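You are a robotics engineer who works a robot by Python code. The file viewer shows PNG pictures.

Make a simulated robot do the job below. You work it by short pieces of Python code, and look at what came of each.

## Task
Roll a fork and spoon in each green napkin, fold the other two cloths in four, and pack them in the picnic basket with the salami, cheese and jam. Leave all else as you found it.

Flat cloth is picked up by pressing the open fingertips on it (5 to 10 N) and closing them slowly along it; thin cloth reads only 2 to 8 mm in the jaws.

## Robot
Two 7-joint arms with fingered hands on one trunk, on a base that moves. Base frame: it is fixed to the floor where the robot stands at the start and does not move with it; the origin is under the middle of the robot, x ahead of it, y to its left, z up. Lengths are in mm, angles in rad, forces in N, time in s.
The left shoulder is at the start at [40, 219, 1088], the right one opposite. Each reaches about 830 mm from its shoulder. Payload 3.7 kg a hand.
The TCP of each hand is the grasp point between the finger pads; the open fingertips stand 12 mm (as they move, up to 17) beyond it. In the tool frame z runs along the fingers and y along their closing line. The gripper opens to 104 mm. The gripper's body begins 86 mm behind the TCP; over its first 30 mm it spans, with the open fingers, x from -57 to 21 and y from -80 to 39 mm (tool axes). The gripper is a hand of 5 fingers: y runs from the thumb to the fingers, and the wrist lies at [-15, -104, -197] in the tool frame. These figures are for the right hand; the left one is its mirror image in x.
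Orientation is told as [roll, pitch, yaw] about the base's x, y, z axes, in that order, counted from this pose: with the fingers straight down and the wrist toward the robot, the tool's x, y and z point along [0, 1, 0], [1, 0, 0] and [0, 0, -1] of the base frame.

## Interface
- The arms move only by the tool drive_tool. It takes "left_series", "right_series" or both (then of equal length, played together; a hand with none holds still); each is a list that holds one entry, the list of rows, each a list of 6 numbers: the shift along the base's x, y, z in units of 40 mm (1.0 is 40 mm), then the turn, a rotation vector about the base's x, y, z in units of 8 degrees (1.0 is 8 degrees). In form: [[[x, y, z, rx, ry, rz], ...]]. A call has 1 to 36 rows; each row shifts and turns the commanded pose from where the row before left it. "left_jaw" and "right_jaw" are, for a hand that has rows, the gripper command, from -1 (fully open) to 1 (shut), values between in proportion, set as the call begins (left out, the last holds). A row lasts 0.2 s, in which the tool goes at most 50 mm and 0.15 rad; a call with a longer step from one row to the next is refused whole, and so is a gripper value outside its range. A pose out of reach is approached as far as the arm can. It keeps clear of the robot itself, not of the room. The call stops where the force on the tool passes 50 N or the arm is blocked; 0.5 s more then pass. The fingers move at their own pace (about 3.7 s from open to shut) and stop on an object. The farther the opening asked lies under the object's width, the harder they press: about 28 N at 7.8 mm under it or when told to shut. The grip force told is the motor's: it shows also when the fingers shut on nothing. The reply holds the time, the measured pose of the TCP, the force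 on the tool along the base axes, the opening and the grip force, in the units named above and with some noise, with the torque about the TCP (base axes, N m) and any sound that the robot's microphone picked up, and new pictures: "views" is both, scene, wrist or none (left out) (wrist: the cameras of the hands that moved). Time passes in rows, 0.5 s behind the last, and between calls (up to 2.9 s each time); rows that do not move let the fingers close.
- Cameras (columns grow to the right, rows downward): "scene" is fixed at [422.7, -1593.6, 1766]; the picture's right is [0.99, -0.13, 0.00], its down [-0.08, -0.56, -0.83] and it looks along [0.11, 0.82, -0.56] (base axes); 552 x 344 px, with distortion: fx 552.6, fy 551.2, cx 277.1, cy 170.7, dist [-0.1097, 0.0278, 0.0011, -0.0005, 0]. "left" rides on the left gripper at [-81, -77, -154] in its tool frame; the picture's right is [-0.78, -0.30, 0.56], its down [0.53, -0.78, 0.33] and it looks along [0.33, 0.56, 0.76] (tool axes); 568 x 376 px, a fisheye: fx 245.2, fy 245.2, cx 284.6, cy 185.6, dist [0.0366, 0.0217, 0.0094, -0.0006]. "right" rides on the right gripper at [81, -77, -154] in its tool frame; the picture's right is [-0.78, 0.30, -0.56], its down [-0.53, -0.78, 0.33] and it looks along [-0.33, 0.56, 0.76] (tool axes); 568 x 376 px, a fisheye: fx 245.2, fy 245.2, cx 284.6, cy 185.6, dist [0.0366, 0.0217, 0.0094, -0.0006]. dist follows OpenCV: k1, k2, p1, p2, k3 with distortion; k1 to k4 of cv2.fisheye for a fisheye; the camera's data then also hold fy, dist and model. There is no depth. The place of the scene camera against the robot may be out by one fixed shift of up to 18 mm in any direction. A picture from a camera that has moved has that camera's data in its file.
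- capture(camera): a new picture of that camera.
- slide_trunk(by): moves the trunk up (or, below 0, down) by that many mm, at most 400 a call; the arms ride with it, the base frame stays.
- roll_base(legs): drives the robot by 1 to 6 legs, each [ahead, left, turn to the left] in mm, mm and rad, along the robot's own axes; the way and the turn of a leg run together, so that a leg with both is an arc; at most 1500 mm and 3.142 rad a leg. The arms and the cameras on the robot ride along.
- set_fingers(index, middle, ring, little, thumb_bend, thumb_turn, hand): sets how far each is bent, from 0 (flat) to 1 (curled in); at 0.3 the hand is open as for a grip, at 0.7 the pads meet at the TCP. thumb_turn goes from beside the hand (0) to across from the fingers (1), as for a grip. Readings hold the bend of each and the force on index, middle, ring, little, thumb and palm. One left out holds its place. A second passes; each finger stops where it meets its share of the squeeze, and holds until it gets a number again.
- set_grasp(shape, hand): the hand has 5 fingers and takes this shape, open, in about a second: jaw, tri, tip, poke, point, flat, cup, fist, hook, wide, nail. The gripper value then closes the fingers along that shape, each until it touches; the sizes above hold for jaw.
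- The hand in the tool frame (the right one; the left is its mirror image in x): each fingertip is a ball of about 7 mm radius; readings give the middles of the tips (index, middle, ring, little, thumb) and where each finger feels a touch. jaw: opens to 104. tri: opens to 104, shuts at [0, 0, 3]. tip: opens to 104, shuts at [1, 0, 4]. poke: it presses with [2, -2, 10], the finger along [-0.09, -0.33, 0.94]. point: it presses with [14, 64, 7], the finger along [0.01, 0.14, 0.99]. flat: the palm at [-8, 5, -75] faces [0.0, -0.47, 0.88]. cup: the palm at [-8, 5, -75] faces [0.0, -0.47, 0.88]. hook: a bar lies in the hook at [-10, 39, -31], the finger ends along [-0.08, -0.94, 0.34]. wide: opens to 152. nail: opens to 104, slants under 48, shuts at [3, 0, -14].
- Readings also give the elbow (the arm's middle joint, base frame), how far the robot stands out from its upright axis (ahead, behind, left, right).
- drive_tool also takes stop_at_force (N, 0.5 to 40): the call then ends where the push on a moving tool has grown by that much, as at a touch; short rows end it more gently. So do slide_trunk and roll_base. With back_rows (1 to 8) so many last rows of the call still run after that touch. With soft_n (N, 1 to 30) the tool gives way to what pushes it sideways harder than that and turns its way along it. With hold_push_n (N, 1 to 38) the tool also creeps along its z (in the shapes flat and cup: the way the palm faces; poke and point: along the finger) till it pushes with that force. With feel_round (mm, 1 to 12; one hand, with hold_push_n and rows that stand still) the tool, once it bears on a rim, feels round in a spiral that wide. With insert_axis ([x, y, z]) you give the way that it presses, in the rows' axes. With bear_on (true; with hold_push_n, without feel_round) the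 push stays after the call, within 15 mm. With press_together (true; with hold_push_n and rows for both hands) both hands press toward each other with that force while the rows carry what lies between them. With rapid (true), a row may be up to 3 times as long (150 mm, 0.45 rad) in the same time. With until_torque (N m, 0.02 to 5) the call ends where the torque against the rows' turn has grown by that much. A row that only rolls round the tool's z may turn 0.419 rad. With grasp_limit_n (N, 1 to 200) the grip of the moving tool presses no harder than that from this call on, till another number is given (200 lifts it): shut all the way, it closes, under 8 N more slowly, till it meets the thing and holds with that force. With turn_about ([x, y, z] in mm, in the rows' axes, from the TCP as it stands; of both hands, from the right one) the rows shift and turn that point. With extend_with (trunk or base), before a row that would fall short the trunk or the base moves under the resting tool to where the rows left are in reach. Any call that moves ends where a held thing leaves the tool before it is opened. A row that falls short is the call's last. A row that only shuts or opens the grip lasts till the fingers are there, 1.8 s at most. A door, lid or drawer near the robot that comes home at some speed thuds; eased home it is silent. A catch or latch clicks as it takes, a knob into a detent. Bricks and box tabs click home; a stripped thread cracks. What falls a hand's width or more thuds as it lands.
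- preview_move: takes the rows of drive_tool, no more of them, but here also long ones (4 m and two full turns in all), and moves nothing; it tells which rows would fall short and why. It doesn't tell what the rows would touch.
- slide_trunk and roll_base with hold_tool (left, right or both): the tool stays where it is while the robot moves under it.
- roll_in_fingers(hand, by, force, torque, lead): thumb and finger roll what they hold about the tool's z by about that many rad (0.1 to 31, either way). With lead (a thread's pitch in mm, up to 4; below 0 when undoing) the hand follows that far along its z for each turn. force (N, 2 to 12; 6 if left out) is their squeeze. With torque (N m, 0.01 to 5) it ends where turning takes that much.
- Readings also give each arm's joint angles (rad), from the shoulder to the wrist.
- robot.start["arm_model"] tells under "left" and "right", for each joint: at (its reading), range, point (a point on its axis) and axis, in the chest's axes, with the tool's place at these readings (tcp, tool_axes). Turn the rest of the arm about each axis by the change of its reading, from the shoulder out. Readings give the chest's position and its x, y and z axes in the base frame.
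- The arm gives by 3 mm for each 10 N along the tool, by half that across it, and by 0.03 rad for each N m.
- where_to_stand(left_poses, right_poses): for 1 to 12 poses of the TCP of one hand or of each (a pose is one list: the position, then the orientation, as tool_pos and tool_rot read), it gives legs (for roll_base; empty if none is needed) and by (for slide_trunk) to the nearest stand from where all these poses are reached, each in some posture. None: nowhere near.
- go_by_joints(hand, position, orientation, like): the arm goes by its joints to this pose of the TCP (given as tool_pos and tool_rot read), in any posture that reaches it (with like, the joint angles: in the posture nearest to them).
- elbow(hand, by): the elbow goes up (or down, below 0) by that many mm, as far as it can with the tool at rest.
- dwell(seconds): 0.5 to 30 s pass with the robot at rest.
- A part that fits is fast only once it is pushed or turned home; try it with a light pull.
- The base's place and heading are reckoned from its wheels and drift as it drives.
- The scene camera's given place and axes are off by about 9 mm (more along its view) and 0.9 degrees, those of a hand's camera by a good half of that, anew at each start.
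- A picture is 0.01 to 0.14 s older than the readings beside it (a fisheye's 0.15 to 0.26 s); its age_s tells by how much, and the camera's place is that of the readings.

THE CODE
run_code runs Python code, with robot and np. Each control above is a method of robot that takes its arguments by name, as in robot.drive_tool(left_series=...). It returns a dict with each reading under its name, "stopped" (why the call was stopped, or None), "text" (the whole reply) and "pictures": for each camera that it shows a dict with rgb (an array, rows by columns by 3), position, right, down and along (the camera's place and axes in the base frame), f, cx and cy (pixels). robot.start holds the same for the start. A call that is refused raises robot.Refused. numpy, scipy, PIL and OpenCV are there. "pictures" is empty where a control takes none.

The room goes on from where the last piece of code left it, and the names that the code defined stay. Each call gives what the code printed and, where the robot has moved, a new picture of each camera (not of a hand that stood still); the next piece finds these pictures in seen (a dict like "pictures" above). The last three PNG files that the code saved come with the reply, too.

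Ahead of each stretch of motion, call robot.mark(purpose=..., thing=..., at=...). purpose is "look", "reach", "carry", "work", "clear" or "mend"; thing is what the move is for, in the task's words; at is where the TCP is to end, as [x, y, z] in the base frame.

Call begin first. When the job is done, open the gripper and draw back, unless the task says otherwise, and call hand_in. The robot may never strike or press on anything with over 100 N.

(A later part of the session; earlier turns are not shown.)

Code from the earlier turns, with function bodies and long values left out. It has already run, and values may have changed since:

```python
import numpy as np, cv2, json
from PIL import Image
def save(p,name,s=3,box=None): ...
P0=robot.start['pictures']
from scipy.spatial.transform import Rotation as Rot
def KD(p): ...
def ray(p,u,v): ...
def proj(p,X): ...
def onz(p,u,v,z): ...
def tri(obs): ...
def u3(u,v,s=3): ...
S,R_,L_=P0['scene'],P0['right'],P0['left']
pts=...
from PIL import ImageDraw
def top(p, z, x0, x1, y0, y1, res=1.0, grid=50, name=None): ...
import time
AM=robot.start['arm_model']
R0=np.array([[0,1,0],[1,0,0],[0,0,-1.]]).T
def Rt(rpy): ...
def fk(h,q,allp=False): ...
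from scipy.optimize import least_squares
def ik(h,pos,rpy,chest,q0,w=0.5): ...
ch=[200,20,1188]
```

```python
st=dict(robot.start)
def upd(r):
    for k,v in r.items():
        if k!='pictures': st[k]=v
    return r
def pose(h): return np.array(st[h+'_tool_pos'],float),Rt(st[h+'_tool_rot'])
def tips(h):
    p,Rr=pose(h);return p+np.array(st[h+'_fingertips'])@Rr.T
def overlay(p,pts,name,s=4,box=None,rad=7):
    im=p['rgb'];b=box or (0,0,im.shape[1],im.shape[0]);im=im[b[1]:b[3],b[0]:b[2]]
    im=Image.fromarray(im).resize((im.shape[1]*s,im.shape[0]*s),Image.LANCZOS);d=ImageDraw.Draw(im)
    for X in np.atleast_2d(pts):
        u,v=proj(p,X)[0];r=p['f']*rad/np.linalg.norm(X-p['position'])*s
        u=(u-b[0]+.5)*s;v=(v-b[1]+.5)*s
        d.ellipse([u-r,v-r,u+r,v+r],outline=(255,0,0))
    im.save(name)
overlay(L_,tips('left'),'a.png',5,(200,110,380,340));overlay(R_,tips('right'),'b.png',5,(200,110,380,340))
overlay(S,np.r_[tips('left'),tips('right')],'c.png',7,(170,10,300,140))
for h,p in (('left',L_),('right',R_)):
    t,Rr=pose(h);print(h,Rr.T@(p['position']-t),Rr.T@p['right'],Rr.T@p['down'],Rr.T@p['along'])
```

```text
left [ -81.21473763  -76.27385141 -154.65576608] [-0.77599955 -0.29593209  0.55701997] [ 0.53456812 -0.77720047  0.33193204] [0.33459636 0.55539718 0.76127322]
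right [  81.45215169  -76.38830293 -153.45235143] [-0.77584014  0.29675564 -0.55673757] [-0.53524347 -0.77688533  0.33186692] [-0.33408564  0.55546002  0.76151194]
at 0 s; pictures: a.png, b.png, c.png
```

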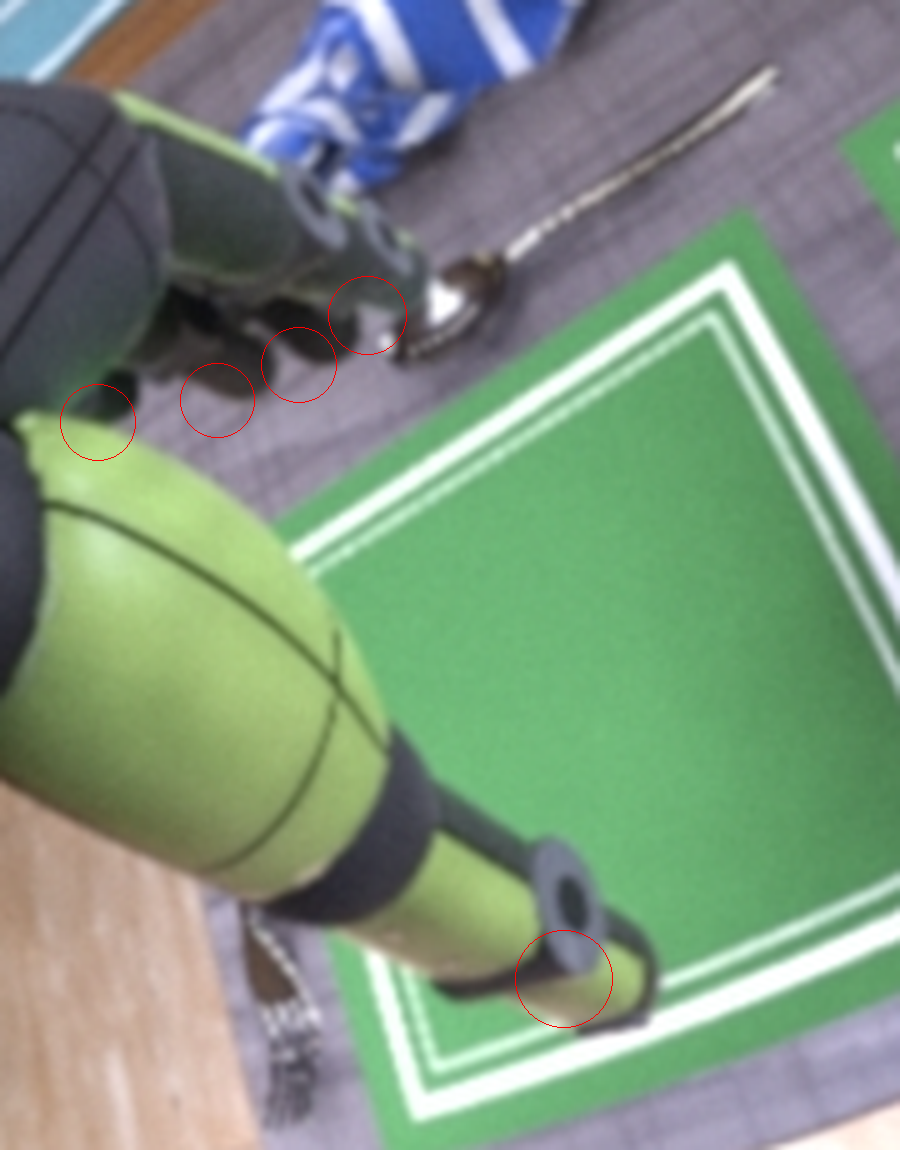

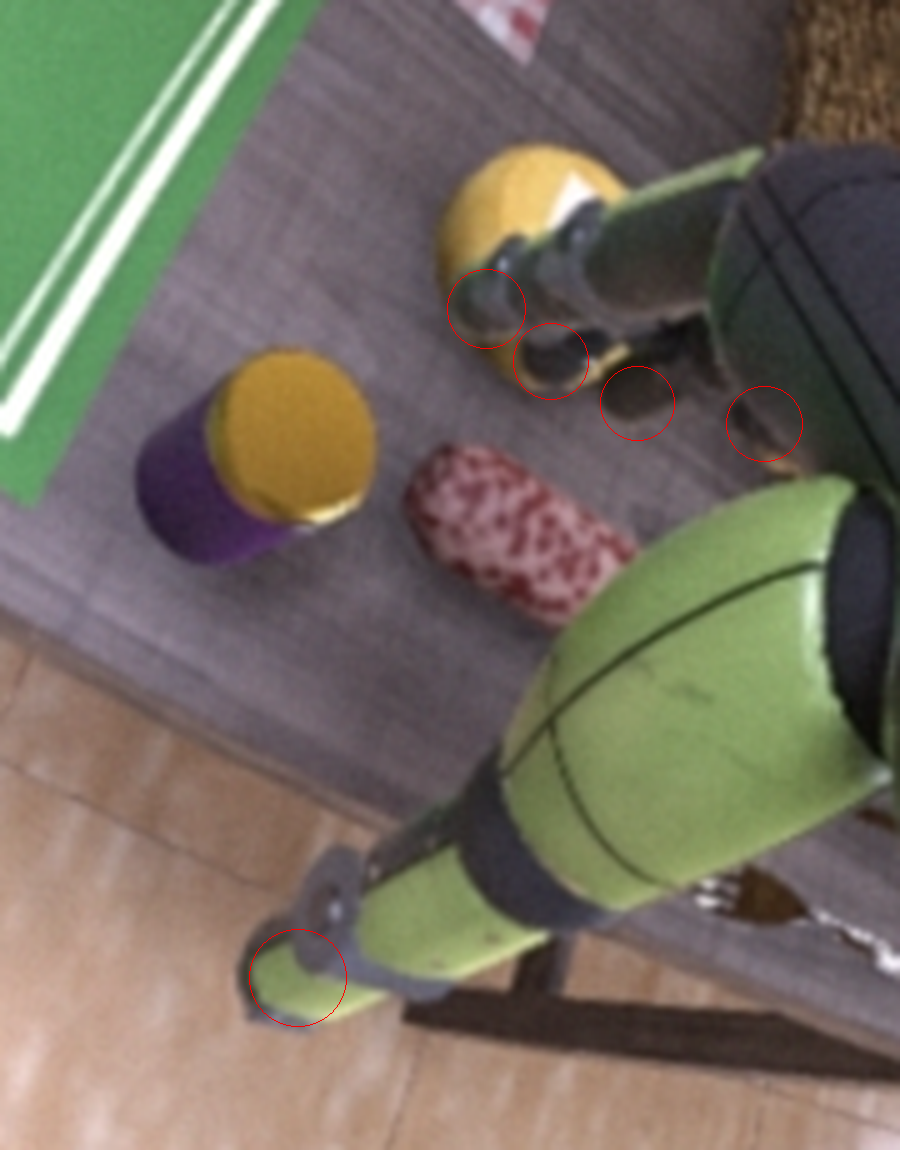

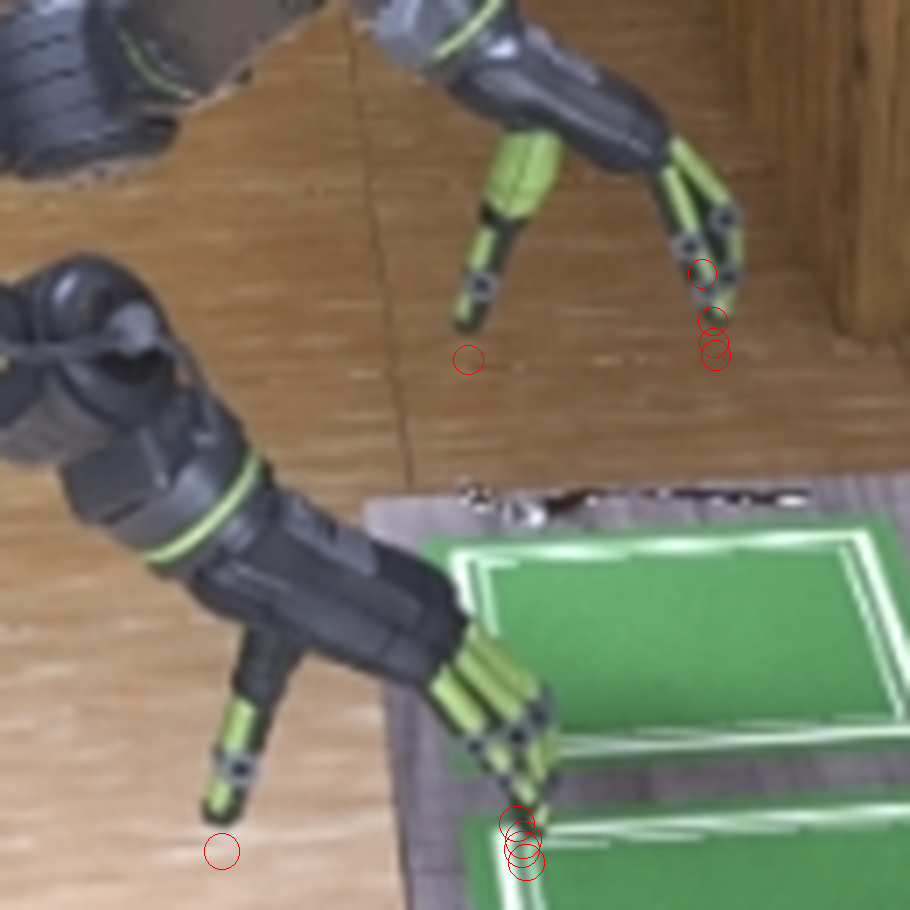

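```python
LOG=[]
def brief(r,hs=('left','right')):
    print('t',r['time_s'],'stopped',r['stopped'])
    for h in hs:
        if h+'_tool_pos' in r:
            print(' ',h,r[h+'_tool_pos'],r[h+'_tool_rot'],'F',r[h+'_wrist_force'],'w',r[h+'_width'],'gf',r[h+'_finger_force'],'ff',r.get(h+'_finger forces'),'q',np.round(r[h+'_joint angles'],2).tolist(),'el',r[h+'_elbow'])
ST0=dict(st)
t0=time.time()
robot.mark(purpose='reach',thing='spoon',at=[783,125,860])
r=upd(robot.slide_trunk(by=100));brief(r)
r=upd(robot.roll_base(legs=[[200,20,0]]));brief(r);print(r['text']);print(time.time()-t0)
```

```text
t 1.8 stopped None
  left [577.8, 110.5, 1144.2] [0.007, 0.002, -0.009] F [0.1, 0.1, 0.1] w 103.6 gf 0.1 ff [0.0, 0.1, 0.0, 0.0, 0.1, 0.0] q [1.52, 0.42, -0.98, 1.53, 0.93, -1.77, 0.84] el [335.9, 333.9, 1186.0]
  right [451.6, -264.7, 1103.3] [0.007, 0.01, 0.005] F [-0.2, 0.0, 0.1] w 103.6 gf 0.0 ff [0.0, 0.0, 0.0, 0.0, 0.0, 0.0] q [-0.36, 2.22, 0.5, 2.12, 1.58, -0.89, 1.02] el [127.9, -465.0, 1368.9]
t 4.1 stopped None
  left [779.2, 132.6, 1143.6] [0.007, 0.005, -0.007] F [0.2, -0.4, 0.0] w 103.6 gf 0.0 ff [0.1, 0.1, 0.1, 0.1, 0.0, 0.1] q [1.53, 0.42, -0.98, 1.53, 0.93, -1.76, 0.84] el [536.0, 354.9, 1186.1]
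  right [653.6, -242.6, 1103.4] [0.007, 0.012, 0.009] F [0.0, 0.1, 0.1] w 103.6 gf 0.1 ff [0.0, 0.0, 0.0, 0.0, 0.0, 0.0] q [-0.36, 2.22, 0.5, 2.12, 1.58, -0.89, 1.02] el [329.1, -444.1, 1369.0]
time_s: 4.1
left_tool_pos: [779.2, 132.6, 1143.6]
left_tool_rot: [0.007, 0.005, -0.007]
left_wrist_force: [0.2, -0.4, 0.0]
left_moment: [0.05, 0.03, 0.02]
left_width: 103.6
left_finger_force: 0.0
left_shape: jaw
left_bend: [0.3, 0.3, 0.3, 0.3, 0.3, 0.97]
left_finger forces: [0.1, 0.1, 0.1, 0.1, 0.0, 0.1]
left_fingertips: [[-6.0, 57.7, 2.7], [11.3, 58.8, 3.9], [28.4, 60.3, -0.1], [42.3, 56.8, -19.0], [-0.2, -59.2, 1.4]]
left_joint angles: [1.527, 0.421, -0.977, 1.531, 0.927, -1.765, 0.843]
left_elbow: [536.0, 354.9, 1186.1]
right_tool_pos: [653.6, -242.6, 1103.4]
right_tool_rot: [0.007, 0.012, 0.009]
right_wrist_force: [0.0, 0.1, 0.1]
right_moment: [-0.02, 0.01, -0.02]
right_width: 103.6
right_finger_force: 0.1
right_shape: jaw
right_bend: [0.3, 0.3, 0.3, 0.3, 0.3, 0.97]
right_finger forces: [0.0, 0.0, 0.0, 0.0, 0.0, 0.0]
right_fingertips: [[6.8, 58.1, 2.6], [-10.1, 58.6, 4.4], [-28.1, 58.9, -0.3], [-43.2, 56.6, -19.4], [-0.8, -58.7, 1.9]]
right_joint angles: [-0.365, 2.225, 0.503, 2.121, 1.58, -0.888, 1.016]
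right_elbow: [329.1, -444.1, 1369.0]
trunk travel left (down, up): [-425.0, 47.0]
robot x, y, heading: [199.2, 21.8, 0.001]
stands out: [660.0, 320.0, 410.0, 540.0]
chest position: [204.3, 20.2, 1187.1]
chest axes: [[1.0, 0.0025, -0.0035], [-0.0025, 1.0, 0.0007], [0.0035, -0.0007, 1.0]]
4.318108320236206
at 4 s; pictures: scene, right, left
```

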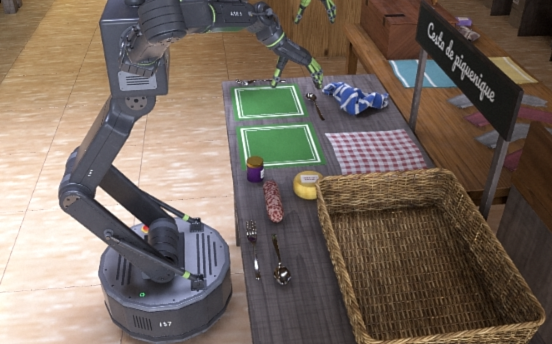

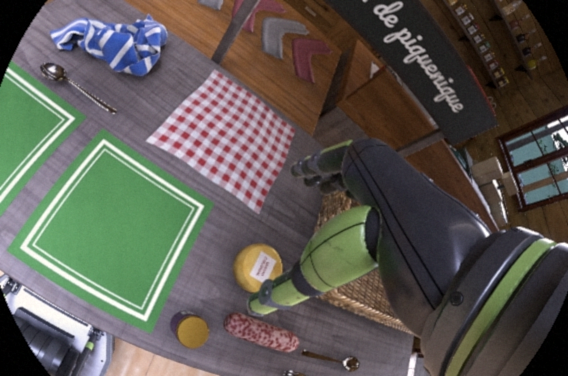

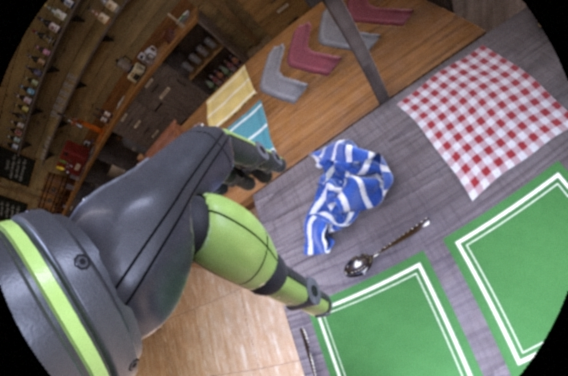

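```python
def cap(c,n=3):
    ps=[robot.capture(camera=c) for i in range(n)]
    ps=[q['pictures'][c] if 'pictures' in q else q for q in ps]
    p=dict(ps[-1]);p['rgb']=np.mean([q['rgb'].astype(float) for q in ps],0).round().astype(np.uint8)
    for k in ('position','right','down','along'): p[k]=np.mean([q[k] for q in ps],0)
    p['cam']=c
    return p
x=robot.capture(camera='left');print(x.keys())
P1={c:cap(c) for c in ('scene','left','right')}
for c in P0: P0[c]['cam']=c
ST1=dict(st)
from scipy.ndimage import map_coordinates
def corr(p,c):
    # c: 3 shift, 3 rotvec in camera axes
    B=np.stack([p['right'],p['down'],p['along']],1);q=dict(p)
    q['position']=p['position']+B@c[:3];B2=B@Rot.from_rotvec(c[3:6]).as_matrix()
    q['right'],q['down'],q['along']=B2.T;return q
def band_obs(p,z,cen,yaw,a,rng=14):
    out=[];im=p['rgb'].astype(float)
    for side in range(4):
        th=yaw+side*np.pi/2;n=np.array([np.cos(th),np.sin(th)]);t=np.array([-n[1],n[0]])
        for s in np.linspace(-a+25,a-25,9):
            ds=np.arange(-rng,rng,.25);X=np.c_[cen+np.outer(a+ds,n)+s*t,np.full(len(ds),z)]
            uv=proj(p,X)
            if uv.min()<2 or uv[:,0].max()>im.shape[1]-3 or uv[:,1].max()>im.shape[0]-3: continue
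            ch=[map_coordinates(im[...,i],[uv[:,1],uv[:,0]],order=3) for i in range(3)]
            w=np.minimum(ch[0],ch[2]);i=w.argmax()
            if w[i]<185 or i<12 or i>len(ds)-12: continue
            m=w>(w[i]-25);lo=i;hi=i
            while lo>0 and m[lo-1]:lo-=1
            while hi<len(ds)-1 and m[hi+1]:hi+=1
            j=(lo+hi)//2
            k=max(0,j-40);pin=proj(p,np.r_[cen+(a+ds[j]-30)*n+s*t,z])[0]
            try: col=im[int(pin[1]),int(pin[0])]
            except: continue
            if col[1]<col[0]+25 or col[2]<col[0]*0.75: continue
            out.append((side,uv[j]))
    return out
top(P1['left'],843,400,1150,-400,450,0.8,name='a.png');top(P1['right'],843,400,1150,-900,450,1,name='b.png')
```

```text
dict_keys(['stopped', 'text', 'taken', 'pictures'])
at 4 s; pictures: a.png, b.png
```

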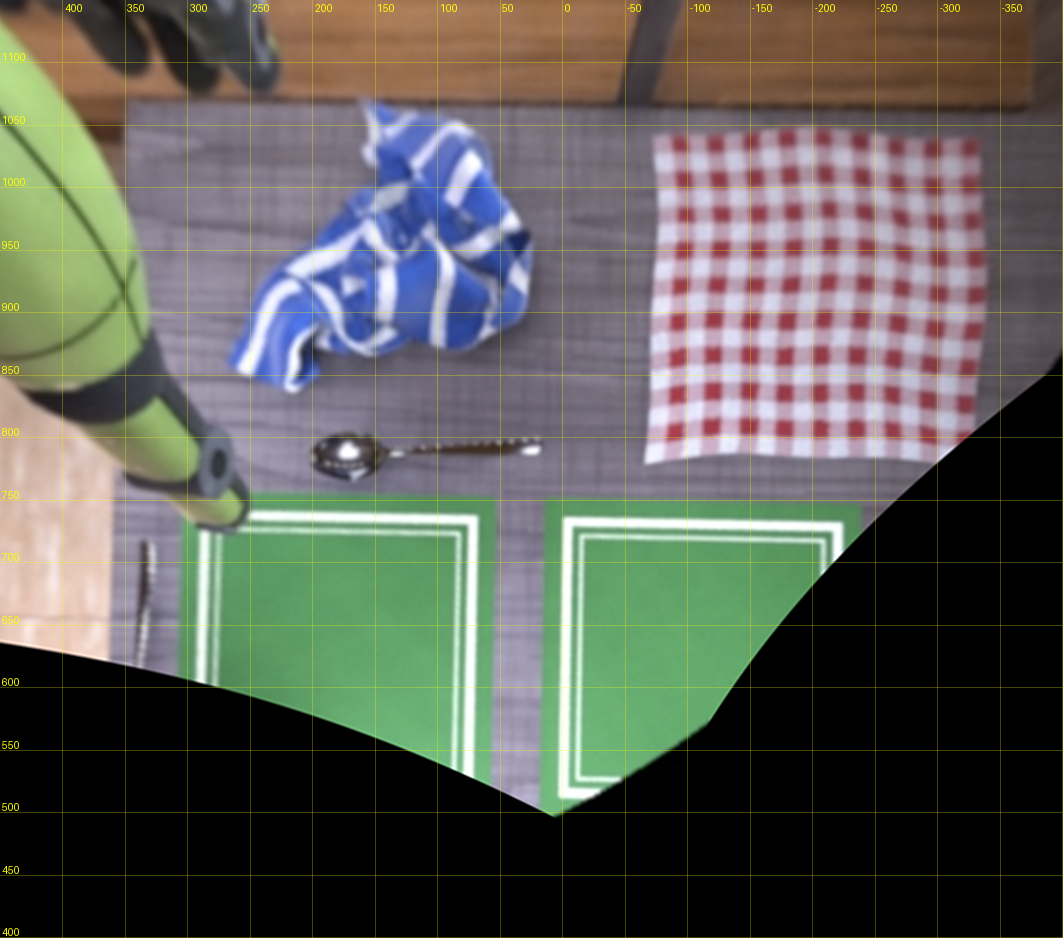

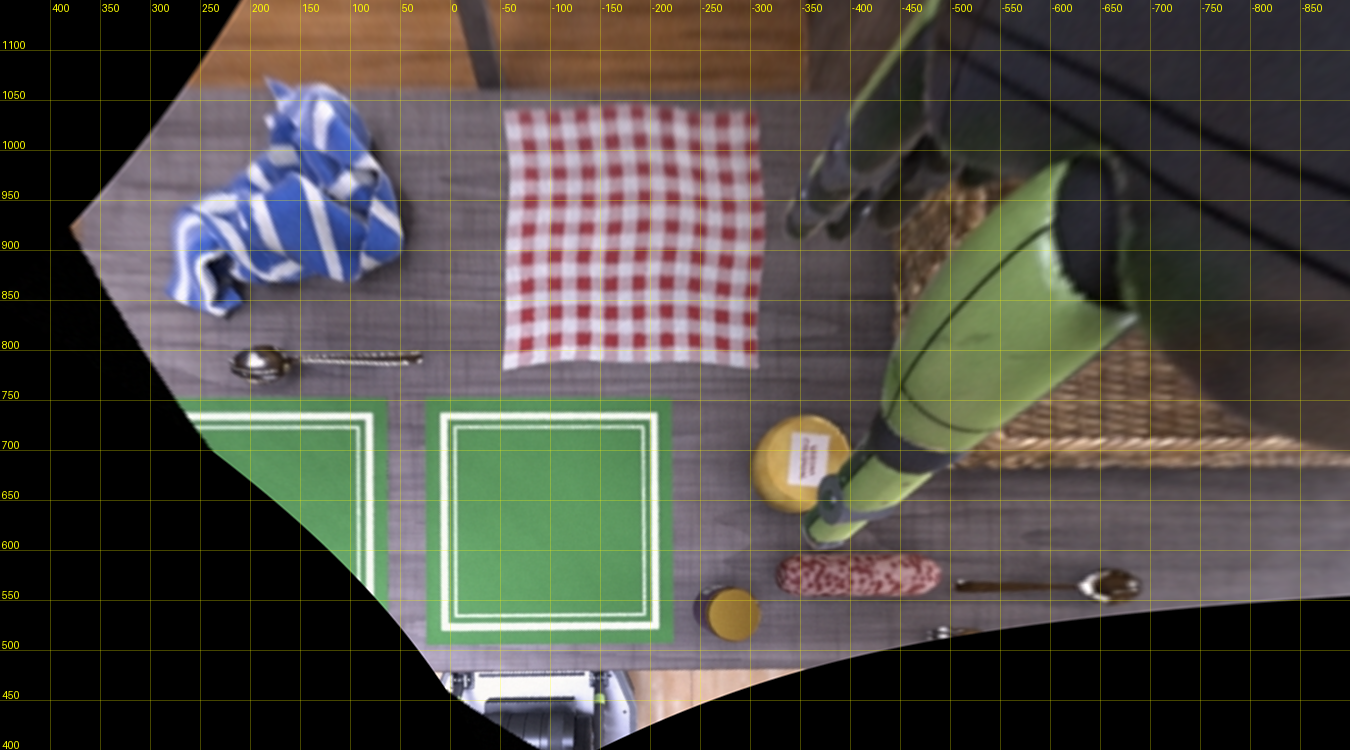

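```python
def bo2(p,init):
    out=[]
    for k,(cx,cy,a) in init.items():
        for side,uv in band_obs(p,843,np.array([cx,cy]),0,a): out.append((k,side,uv))
    return out
views=[(P1['scene'],0,{'A':(629,-106,111),'B':(630,197,113)}),
(P0['right'],0,{'A':(613,-104,104),'B':(615,178,104)}),(P0['left'],0,{'A':(617,-112,106),'B':(621,176,106)}),
(P1['right'],1,{'A':(629,-100,105),'B':(629,186,105)}),(P1['left'],1,{'A':(623,-110,109),'B':(627,180,109)})]
OB=[bo2(p,i) for p,_,i in views];print([len(o) for o in OB])
# checked cloth corners as seen in the top views (x,y at z 843)
ck={0:{'nl':(788,-55),'fl':(1057,-63)},1:{'nl':(763,-57),'nr':(761,-308),'fl':(1021,-58),'fr':(1016,-311)},2:{'nl':(768,-68),'nr':(767,-331),'fl':(1027,-76)},
3:{'nl':(781,-52),'nr':(782,-308),'fl':(1040,-53),'fr':(1037,-309)},4:{'nl':(778,-65),'fl':(1040,-72),'fr':(1038,-335)}}
CK=[(i,k,proj(views[i][0],[*xy,843])[0]) for i in ck for k,xy in ck[i].items()]
def c5(u,v,s,o): return np.array([(u+.5)/s-.5+o[0],(v+.5)/s-.5+o[1]])
def tipsof(s_,h): return np.array(s_[h+'_tool_pos'])+np.array(s_[h+'_fingertips'])@Rt(s_[h+'_tool_rot']).T
TL,TR=tipsof(ST0,'left'),tipsof(ST0,'right')
FT=[(P0['left'],TL[4],c5(610,985,5,(200,110))),(P0['left'],TL[0],c5(392,275,5,(200,110))),(P0['left'],TL[1],c5(320,325,5,(200,110))),(P0['left'],TL[2],c5(232,362,5,(200,110))),
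(P0['right'],TR[4],c5(290,975,5,(200,110))),(P0['right'],TR[0],c5(487,300,5,(200,110))),(P0['right'],TR[1],c5(555,352,5,(200,110))),(P0['right'],TR[2],c5(638,383,5,(200,110))),
(P0['scene'],TL[4],c5(470,315,7,(170,10))),(P0['scene'],TR[4],c5(222,805,7,(170,10)))]
def shiftp(p,d,rv=(0,0,0),c=None):
    q=dict(p);Rr=Rot.from_rotvec(rv).as_matrix();c=p['position'] if c is None else np.array(c)
    q['position']=c+Rr@(p['position']-c)+d
    for k in ('right','down','along'): q[k]=Rr@p[k]
    return q
CI={'scene':0,'left':6,'right':12}
def unpack(x): return dict(cam=x[:18],z=x[18],a=x[19],A=x[20:23],B=x[23:26],ck=dict(zip(['nl','nr','fl','fr'],x[26:34].reshape(4,2))),odo=x[34:39],arm=x[39:51].reshape(2,6))
def vw(i,u):
    p,s,_=views[i];q=corr(p,u['cam'][CI[p['cam']]:CI[p['cam']]+6])
    if p['cam']!='scene':
        a=u['arm'][0 if p['cam']=='left' else 1];q=shiftp(q,a[:3],a[3:])
        if s==0: q=shiftp(q,[u['odo'][0],u['odo'][1],0],[u['odo'][3],u['odo'][4],u['odo'][2]],[0,0,0])
    return q
def res(x):
    u=unpack(x);r=[]
    for i in range(5):
        q=vw(i,u)
        for k,side,uv in OB[i]:
            X=onz(q,*uv,u['z']);n=u[k];th=n[2]+side*np.pi/2
            r.append(((X[:2]-n[:2])@[np.cos(th),np.sin(th)]-u['a'])/(2.5 if i==0 else 1.2))
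    for i,k,uv in CK: r+=list((onz(vw(i,u),*uv,u['z'])[:2]-u['ck'][k])/(3 if i==0 else 1.5))
    for p,X,uv in FT: r+=list((proj(corr(p,u['cam'][CI[p['cam']]:CI[p['cam']]+6]),X)[0]-uv)/(1.5))
    r+=list(u['cam']/np.array([10,10,14,.012,.012,.012]+[4,4,5,.007,.007,.007]*2))
    r+=list(u['odo']/[8,8,.008,.002,.002]);r+=list((u['arm']/[2,2,2,.004,.004,.004]).ravel())
    return np.array(r)
x0=np.r_[np.zeros(18),843,106,625,-105,0,625,182,0,780,-58,780,-315,1040,-60,1040,-315,np.zeros(17)]
s=least_squares(res,x0,loss='soft_l1',x_scale='jac');U=unpack(s.x)
np.set_printoptions(suppress=True,precision=3,linewidth=160)
print(U,np.sqrt(np.mean(s.fun**2)));print('sd z',np.sqrt(np.linalg.inv(s.jac.T@s.jac)[18,18]))
CAL={c:U['cam'][i:i+6] for c,i in CI.items()}
def C(p): return corr(p,CAL[p['cam']])
overlay(C(P0['left']),TL,'a.png',5,(200,110,380,340))
top(C(P1['left']),U['z'],400,1150,-400,450,0.8,name='b.png');top(C(P1['right']),U['z'],400,1150,-900,450,1,name='c.png')
```

```text
[56, 51, 59, 50, 41]
{'cam': array([-5.833,  0.541, -0.841, -0.011,  0.005, -0.004, -2.455,  5.767, 13.924, -0.003, -0.013, -0.007, -0.58 ,  0.068,  1.99 , -0.009,  0.005, -0.001]), 'z': np.float64(816.1021018497141), 'a': np.float64(111.16892356981771), 'A': array([ 631.136, -101.737,   -0.002]), 'B': array([632.154, 199.248,  -0.005]), 'ck': {'nl': array([790.937, -52.865]), 'nr': array([ 791.946, -324.7  ]), 'fl': array([1064.495,  -56.55 ]), 'fr': array([1063.351, -327.657])}, 'odo': array([ 0.491,  0.469,  0.002, -0.   , -0.   ]), 'arm': array([[-0.078,  0.95 , -0.572,  0.001, -0.001,  0.004],
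       [-0.221, -0.743,  0.955, -0.004, -0.   , -0.002]])} 0.4119358911958389
sd z 2.9174129445141723
at 4 s; pictures: a.png, b.png, c.png
```

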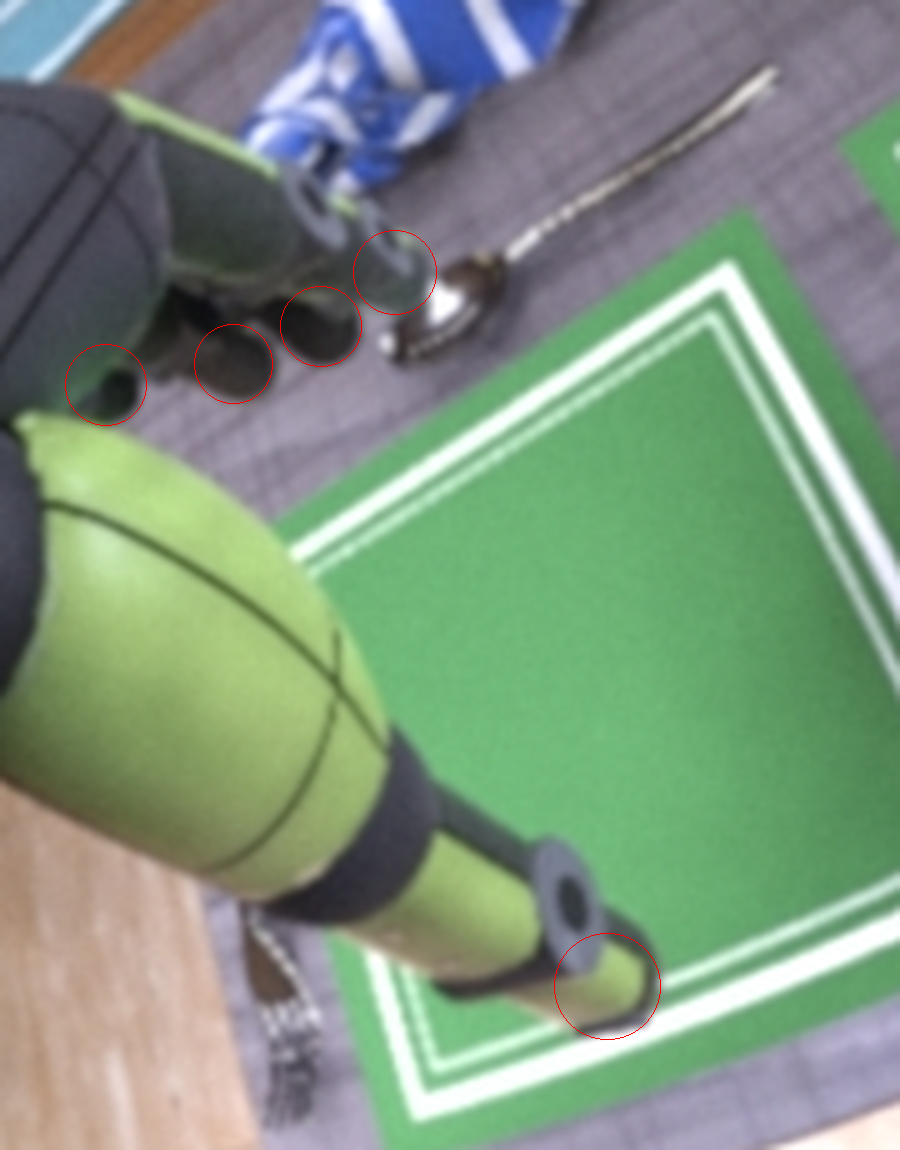

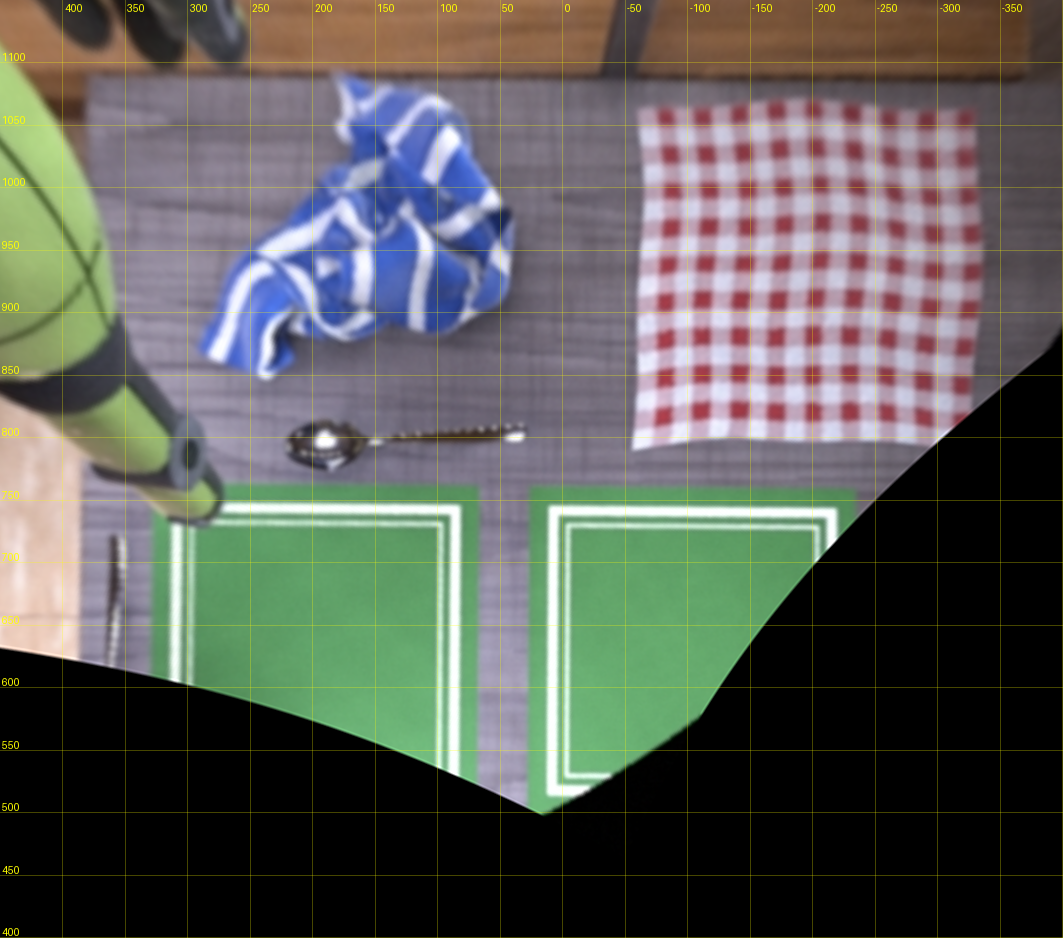

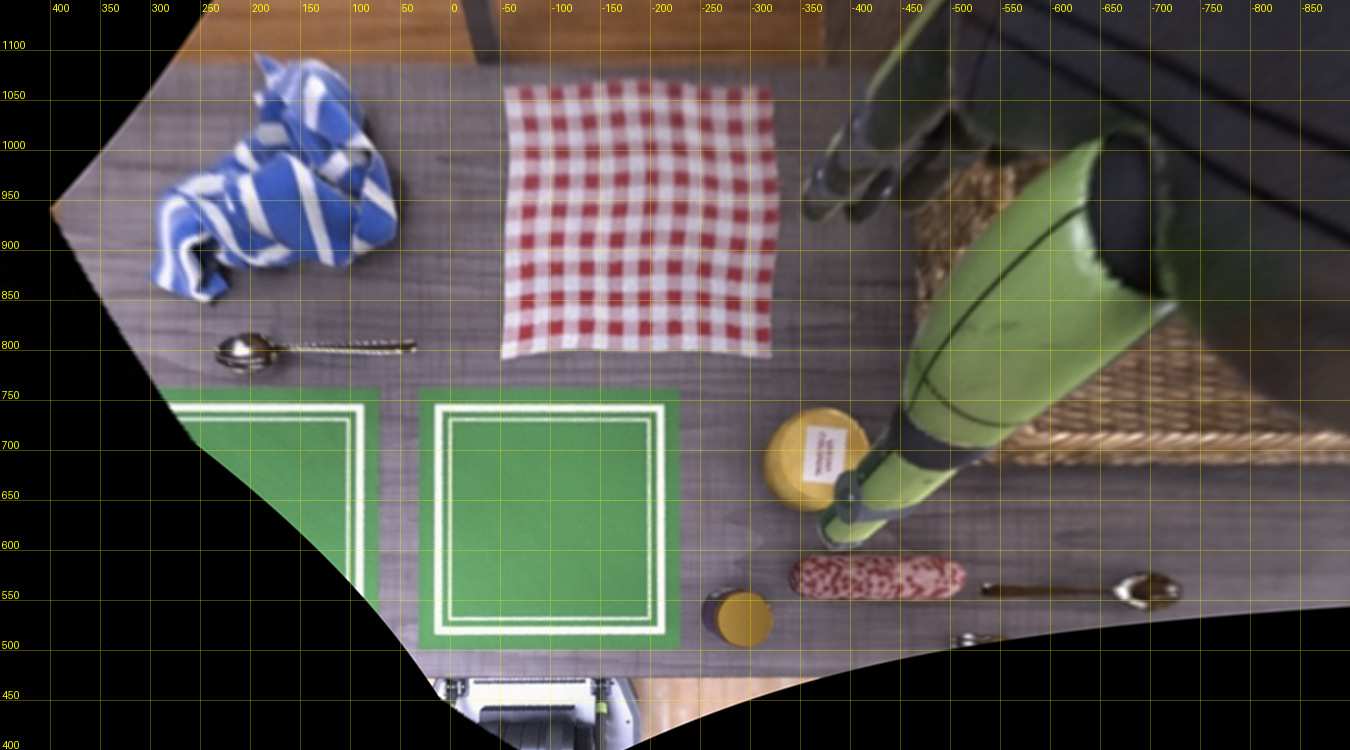

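```python
from scipy.interpolate import PchipInterpolator
from scipy.spatial.transform import Slerp
ZT=817.
def jw(w): return float(np.clip(1-2*w/104.,-1,1))
def dense(h,wps,start=None):
    p0,Ra=start or pose(h);Ps=[p0];Rs=[Ra]
    for w in wps:
        Ps.append(np.array(w[0],float));o=w[1] if len(w)>1 else None
        Rs.append(Rs[-1] if o is None else (np.array(o) if np.ndim(o)==2 else Rt(o)))
    Ps=np.array(Ps);RR=Rot.from_matrix(Rs)
    seg=np.maximum(np.linalg.norm(np.diff(Ps,axis=0),axis=1),(RR[1:]*RR[:-1].inv()).magnitude()*330)+1e-3
    return Ps,RR,seg
def mkrows(paths,v=40,n=None,ease=True,starts={}):
    D={h:dense(h,w,starts.get(h)) for h,w in paths.items()}
    same=len({len(d[2]) for d in D.values()})==1
    if same:
        sg=np.max([d[2] for d in D.values()],0);D={h:(d[0],d[1],sg) for h,d in D.items()}
    L=max(d[2].sum() for d in D.values())
    N=n or max(2,int(np.ceil(L/v))+(2 if ease else 0))
    while True:
        w=np.ones(N)
        if ease and N>=4: w[0]=w[-1]=.35;w[1]=w[-2]=.8
        s=np.r_[0,np.cumsum(w)/w.sum()];out={};ok=True
        for h,(Ps,RR,seg) in D.items():
            t=np.r_[0,np.cumsum(seg)];t/=t[-1];t[-1]=1;sc=np.clip(s,0,1)
            P=PchipInterpolator(t,Ps)(sc);Q=Slerp(t,RR)(sc)
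            dp=np.diff(P,axis=0);dr=(Q[1:]*Q[:-1].inv()).as_rotvec()
            if np.linalg.norm(dp,axis=1).max()>49 or np.linalg.norm(dr,axis=1).max()>.147: ok=False
            out[h]=np.c_[dp/40,dr/np.radians(8)].round(5).tolist()
        if ok: return out
        N+=1
def go(left=None,right=None,lw=None,rw=None,v=40,n=None,ease=True,still=0,pre=0,show=True,**kw):
    paths={h:w for h,w in (('left',left),('right',right)) if w}
    rows=mkrows(paths,v,n,ease);a={}
    for h in rows:
        a[h+'_series']=[[[0]*6]*pre+rows[h]+[[0]*6]*still]
    if lw is not None: a['left_jaw']=jw(lw)
    if rw is not None: a['right_jaw']=jw(rw)
    r=upd(robot.drive_tool(**a,**kw))
    if show: brief(r,list(paths))
    return r
def hold(n,lw=None,rw=None,hs=None,**kw):
    a={};hs=hs or [h for h,w in (('left',lw),('right',rw)) if w is not None]
    for h in hs: a[h+'_series']=[[[0]*6]*n]
    if lw is not None: a['left_jaw']=jw(lw)
    if rw is not None: a['right_jaw']=jw(rw)
    r=upd(robot.drive_tool(**a,**kw));brief(r,hs);return r
def prev(left=None,right=None,v=40):
    rows=mkrows({h:w for h,w in (('left',left),('right',right)) if w},v)
    r=robot.preview_move(**{h+'_series':[x] for h,x in rows.items()});print(r['text'])
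def multi(h,pos,rpy,chest=None,N=12):
    chest=chest or st['chest position'];rg=np.array(AM[h]['range']);rs=np.random.RandomState(0);out=[]
    for i in range(N):
        q,e,el=ik(h,pos,rpy,chest,rg[:,0]+rs.rand(7)*(rg[:,1]-rg[:,0]),0.05)
        if e<2: out.append((q.round(2),el.round()))
    return out
for q,el in multi('right',[558,-635,900],[0,0,0],N=20): print(q,el)
prev(left=[([799,135,890],[0,0,0])])
prev(right=[([558,-635,900],[0,0,0])])
prev(right=[([558,-635,900],[0,0,0]),([586,-100,900],[0,0,0]),([510,100,850],[0,0,1.57])])
```

```text
[ 1.29  1.73 -1.67  1.32 -1.    0.67  2.44] [ 212. -514. 1195.]
[1.02 0.48 1.46 1.32 2.81 1.82 1.59] [ 475. -362. 1047.]
[2.82 1.18 2.45 1.32 0.27 0.49 1.63] [ 292. -496. 1287.]
[ 0.03  0.88  0.8   1.32  1.02 -1.49 -0.69] [ 262. -451.  997.]
[ 1.43  0.5   1.78  1.32 -0.87 -1.59 -1.88] [ 509. -366. 1147.]
[-0.48  2.04 -0.69  1.32 -2.57 -0.53 -1.71] [ 316. -487. 1299.]
[ 0.85  0.5   1.33  1.32 -0.09 -1.85 -1.38] [ 447. -369. 1015.]
[-0.1   1.88 -0.74  1.32 -0.11  0.48  1.9 ] [ 266. -504. 1269.]
[ 0.72  1.74 -1.23  1.32  2.35 -0.59 -0.81] [ 224. -514. 1219.]
[1.02 0.48 1.46 1.32 2.81 1.82 1.59] [ 475. -362. 1047.]
[1.7  0.57 1.97 1.32 1.97 1.37 1.13] [ 499. -384. 1213.]
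[ 1.14  1.73 -1.55  1.32  2.19 -0.65 -0.73] [ 215. -514. 1201.]
[-0.61  1.23  0.71  1.32  1.61 -1.01 -0.56] [ 201. -501. 1102.]
[-0.51  1.19  0.7   1.32  1.53 -1.07 -0.56] [ 204. -497. 1087.]
every row is in reach
left fingertips at the last pose, as now bent (base frame): [[854.0, 130.0, 889.0], [855.0, 147.0, 888.0], [856.0, 164.0, 892.0], [853.0, 179.0, 911.0], [737.0, 136.0, 890.0]]
every row is in reach
right fingertips at the last pose, as now bent (base frame): [[614.0, -628.0, 899.0], [615.0, -645.0, 898.0], [615.0, -662.0, 902.0], [612.0, -677.0, 921.0], [497.0, -634.0, 900.0]]
Traceback (most recent call last):
  File "code9", line 61, in <module>
    prev(right=[([558,-635,900],[0,0,0]),([586,-100,900],[0,0,0]),([510,100,850],[0,0,1.57])])
    ~~~~^^^^^^^^^^^^^^^^^^^^^^^^^^^^^^^^^^^^^^^^^^^^^^^^^^^^^^^^^^^^^^^^^^^^^^^^^^^^^^^^^^^^^^
  File "code9", line 51, in prev
    r=robot.preview_move(**{h+'_series':[x] for h,x in rows.items()});print(r['text'])
Refused: the rows must be a list of 1 to 36 entries
at 4 s; pictures: scene
```

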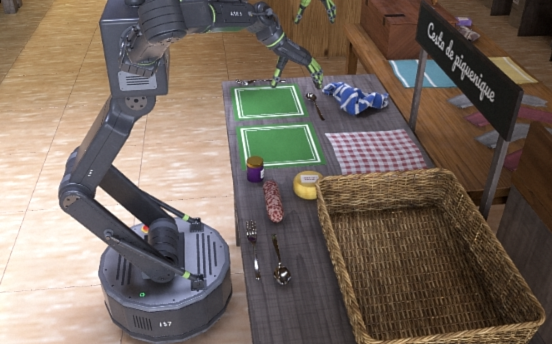

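```python
robot.mark(purpose='reach',thing='spoon',at=[799,135,822])
upd(robot.set_grasp(shape='nail',hand='left'))
r=go(left=[([799,135,872],[0,0,0])],lw=32,v=30,still=2)
print(st['left_fingertips'],st['left_bend'])
pl=C(cap('left'));LOG.append((pl,dict(st)))
overlay(pl,tips('left'),'a.png',5,(180,90,420,330));top(pl,ZT+8,700,900,0,280,0.25,25,name='b.png')
```

```text
t 8.6 stopped None
  left [798.8, 136.3, 873.6] [0.002, 0.002, -0.006] F [-0.3, -0.2, 0.2] w 32.0 gf 0.1 ff [0.1, 0.0, 0.0, 0.0, 0.0, 0.0] q [1.06, 0.48, -1.17, 1.49, 0.6, -1.27, 0.95] el [496.1, 370.0, 1053.1]
[[-1.6, 22.9, -13.7], [8.8, -3.5, -47.0], [24.5, -6.4, -55.1], [36.3, -8.4, -62.1], [-2.5, -24.2, -15.5]] [0.7, 0.93, 0.95, 0.96, 0.5, 1.0]
at 9 s; pictures: scene, left, a.png, b.png
```

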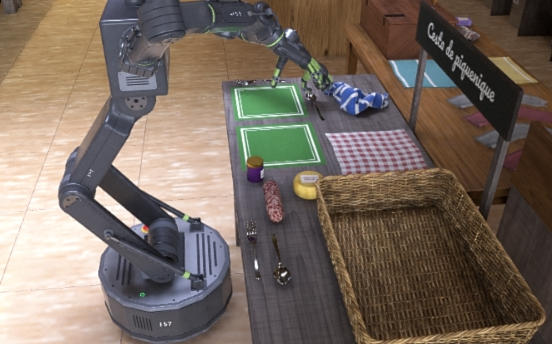

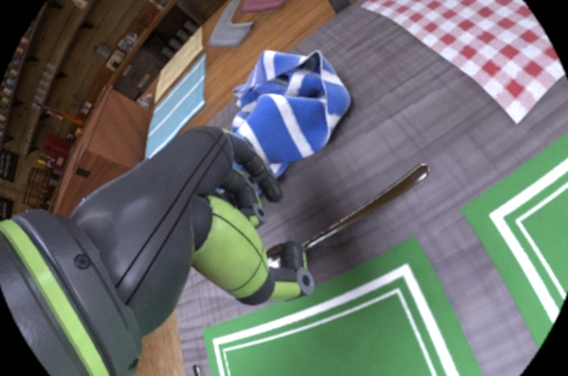

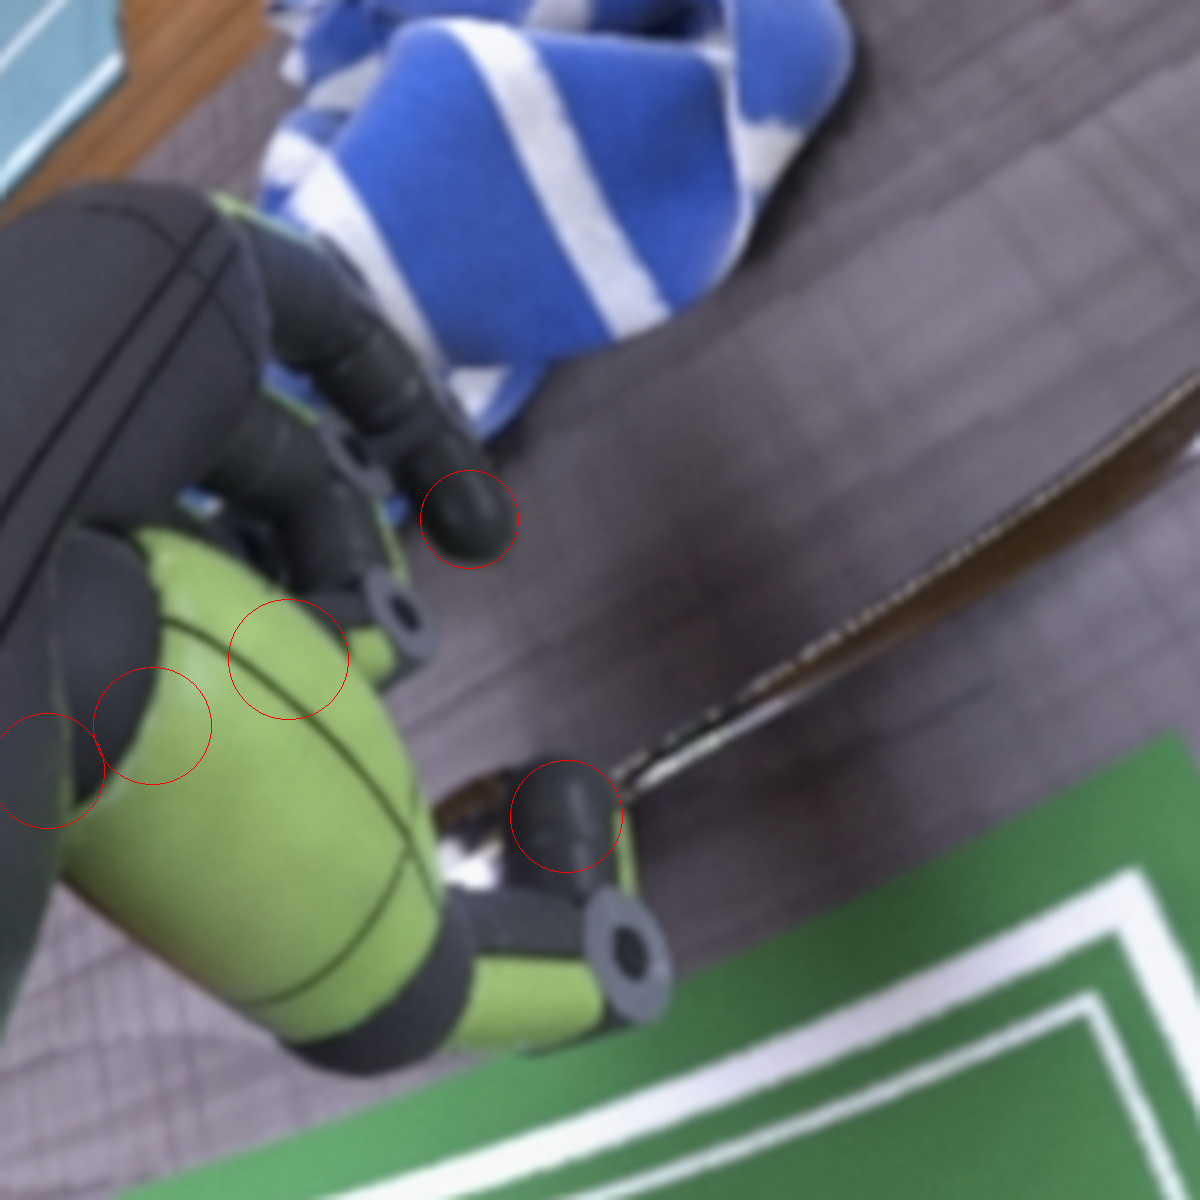

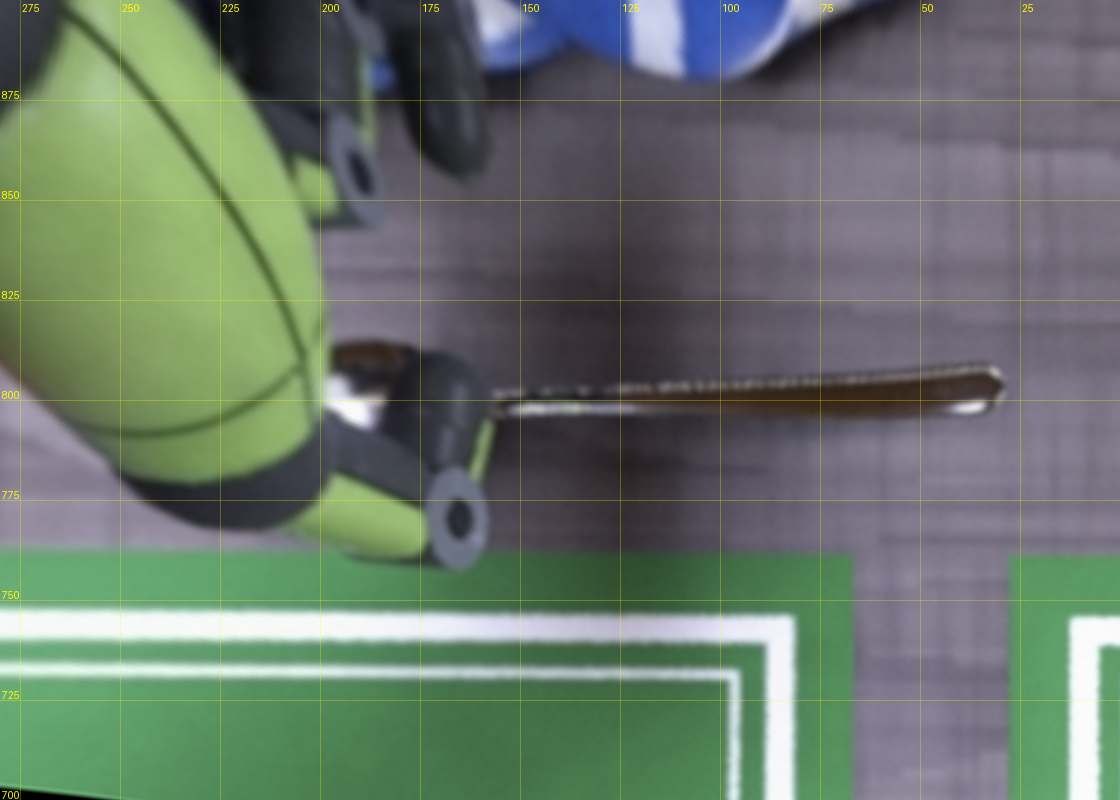

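```python
r=go(left=[([800,140,835],[0,0,0])],v=20,ease=False)
r=go(left=[([800,140,802],[0,0,0])],v=4,ease=False,stop_at_force=3)
print(tips('left'))
```

```text
t 9.5 stopped None
  left [799.2, 139.8, 834.6] [-0.005, 0.0, 0.003] F [-0.1, -0.2, 0.7] w 32.0 gf 0.0 ff [0.0, 0.1, 0.0, 0.0, 0.0, 0.0] q [1.0, 0.47, -1.18, 1.44, 0.54, -1.19, 0.96] el [488.0, 366.9, 1036.0]
t 11.6 stopped stopped in row 8 (left hand): the force on the tool changed by as much as was asked; the commanded pose now lies on the row's line, as far along as the tool got
  left [800.4, 140.9, 814.8] [0.003, -0.002, 0.004] F [-0.6, 0.2, 1.6] w 31.8 gf 0.2 ff [1.3, 0.0, 0.1, 0.1, 0.1, 0.0] q [0.97, 0.45, -1.19, 1.4, 0.51, -1.15, 0.96] el [485.9, 361.8, 1028.1]
[[823.279 139.35  828.541]
 [796.771 149.545 861.819]
 [793.792 165.208 869.96 ]
 [791.731 176.979 876.992]
 [776.179 138.257 830.244]]
at 12 s; pictures: scene, left
```

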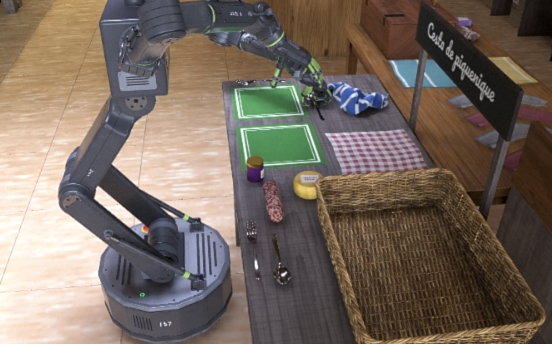

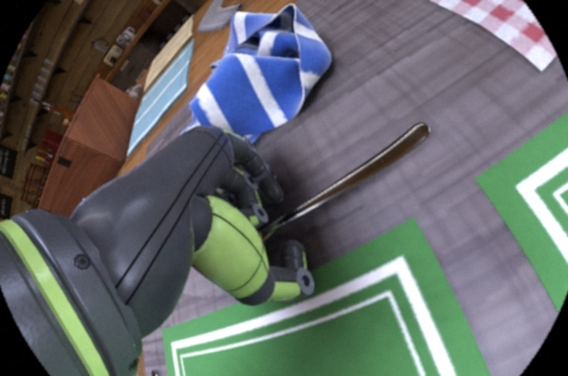

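```python
ZT=821.
r=hold(6,lw=0,grasp_limit_n=6,hold_push_n=3)
print(tips('left'))
pl=C(cap('left'));overlay(pl,tips('left')[[0,4]],'a.png',5,(200,100,440,320))
```

```text
t 15.1 stopped None
  left [800.8, 140.0, 813.7] [0.002, -0.002, 0.004] F [-0.3, -1.0, 3.8] w 0.0 gf 3.6 ff [0.0, 0.1, 0.0, 0.0, 0.0, 0.1] q [0.97, 0.45, -1.19, 1.39, 0.51, -1.14, 0.96] el [486.1, 360.9, 1027.1]
[[804.89  135.087 828.598]
 [797.753 147.672 871.61 ]
 [795.565 165.848 879.342]
 [794.01  177.132 884.261]
 [793.078 138.24  828.281]]
at 15 s; pictures: scene, left, a.png
```

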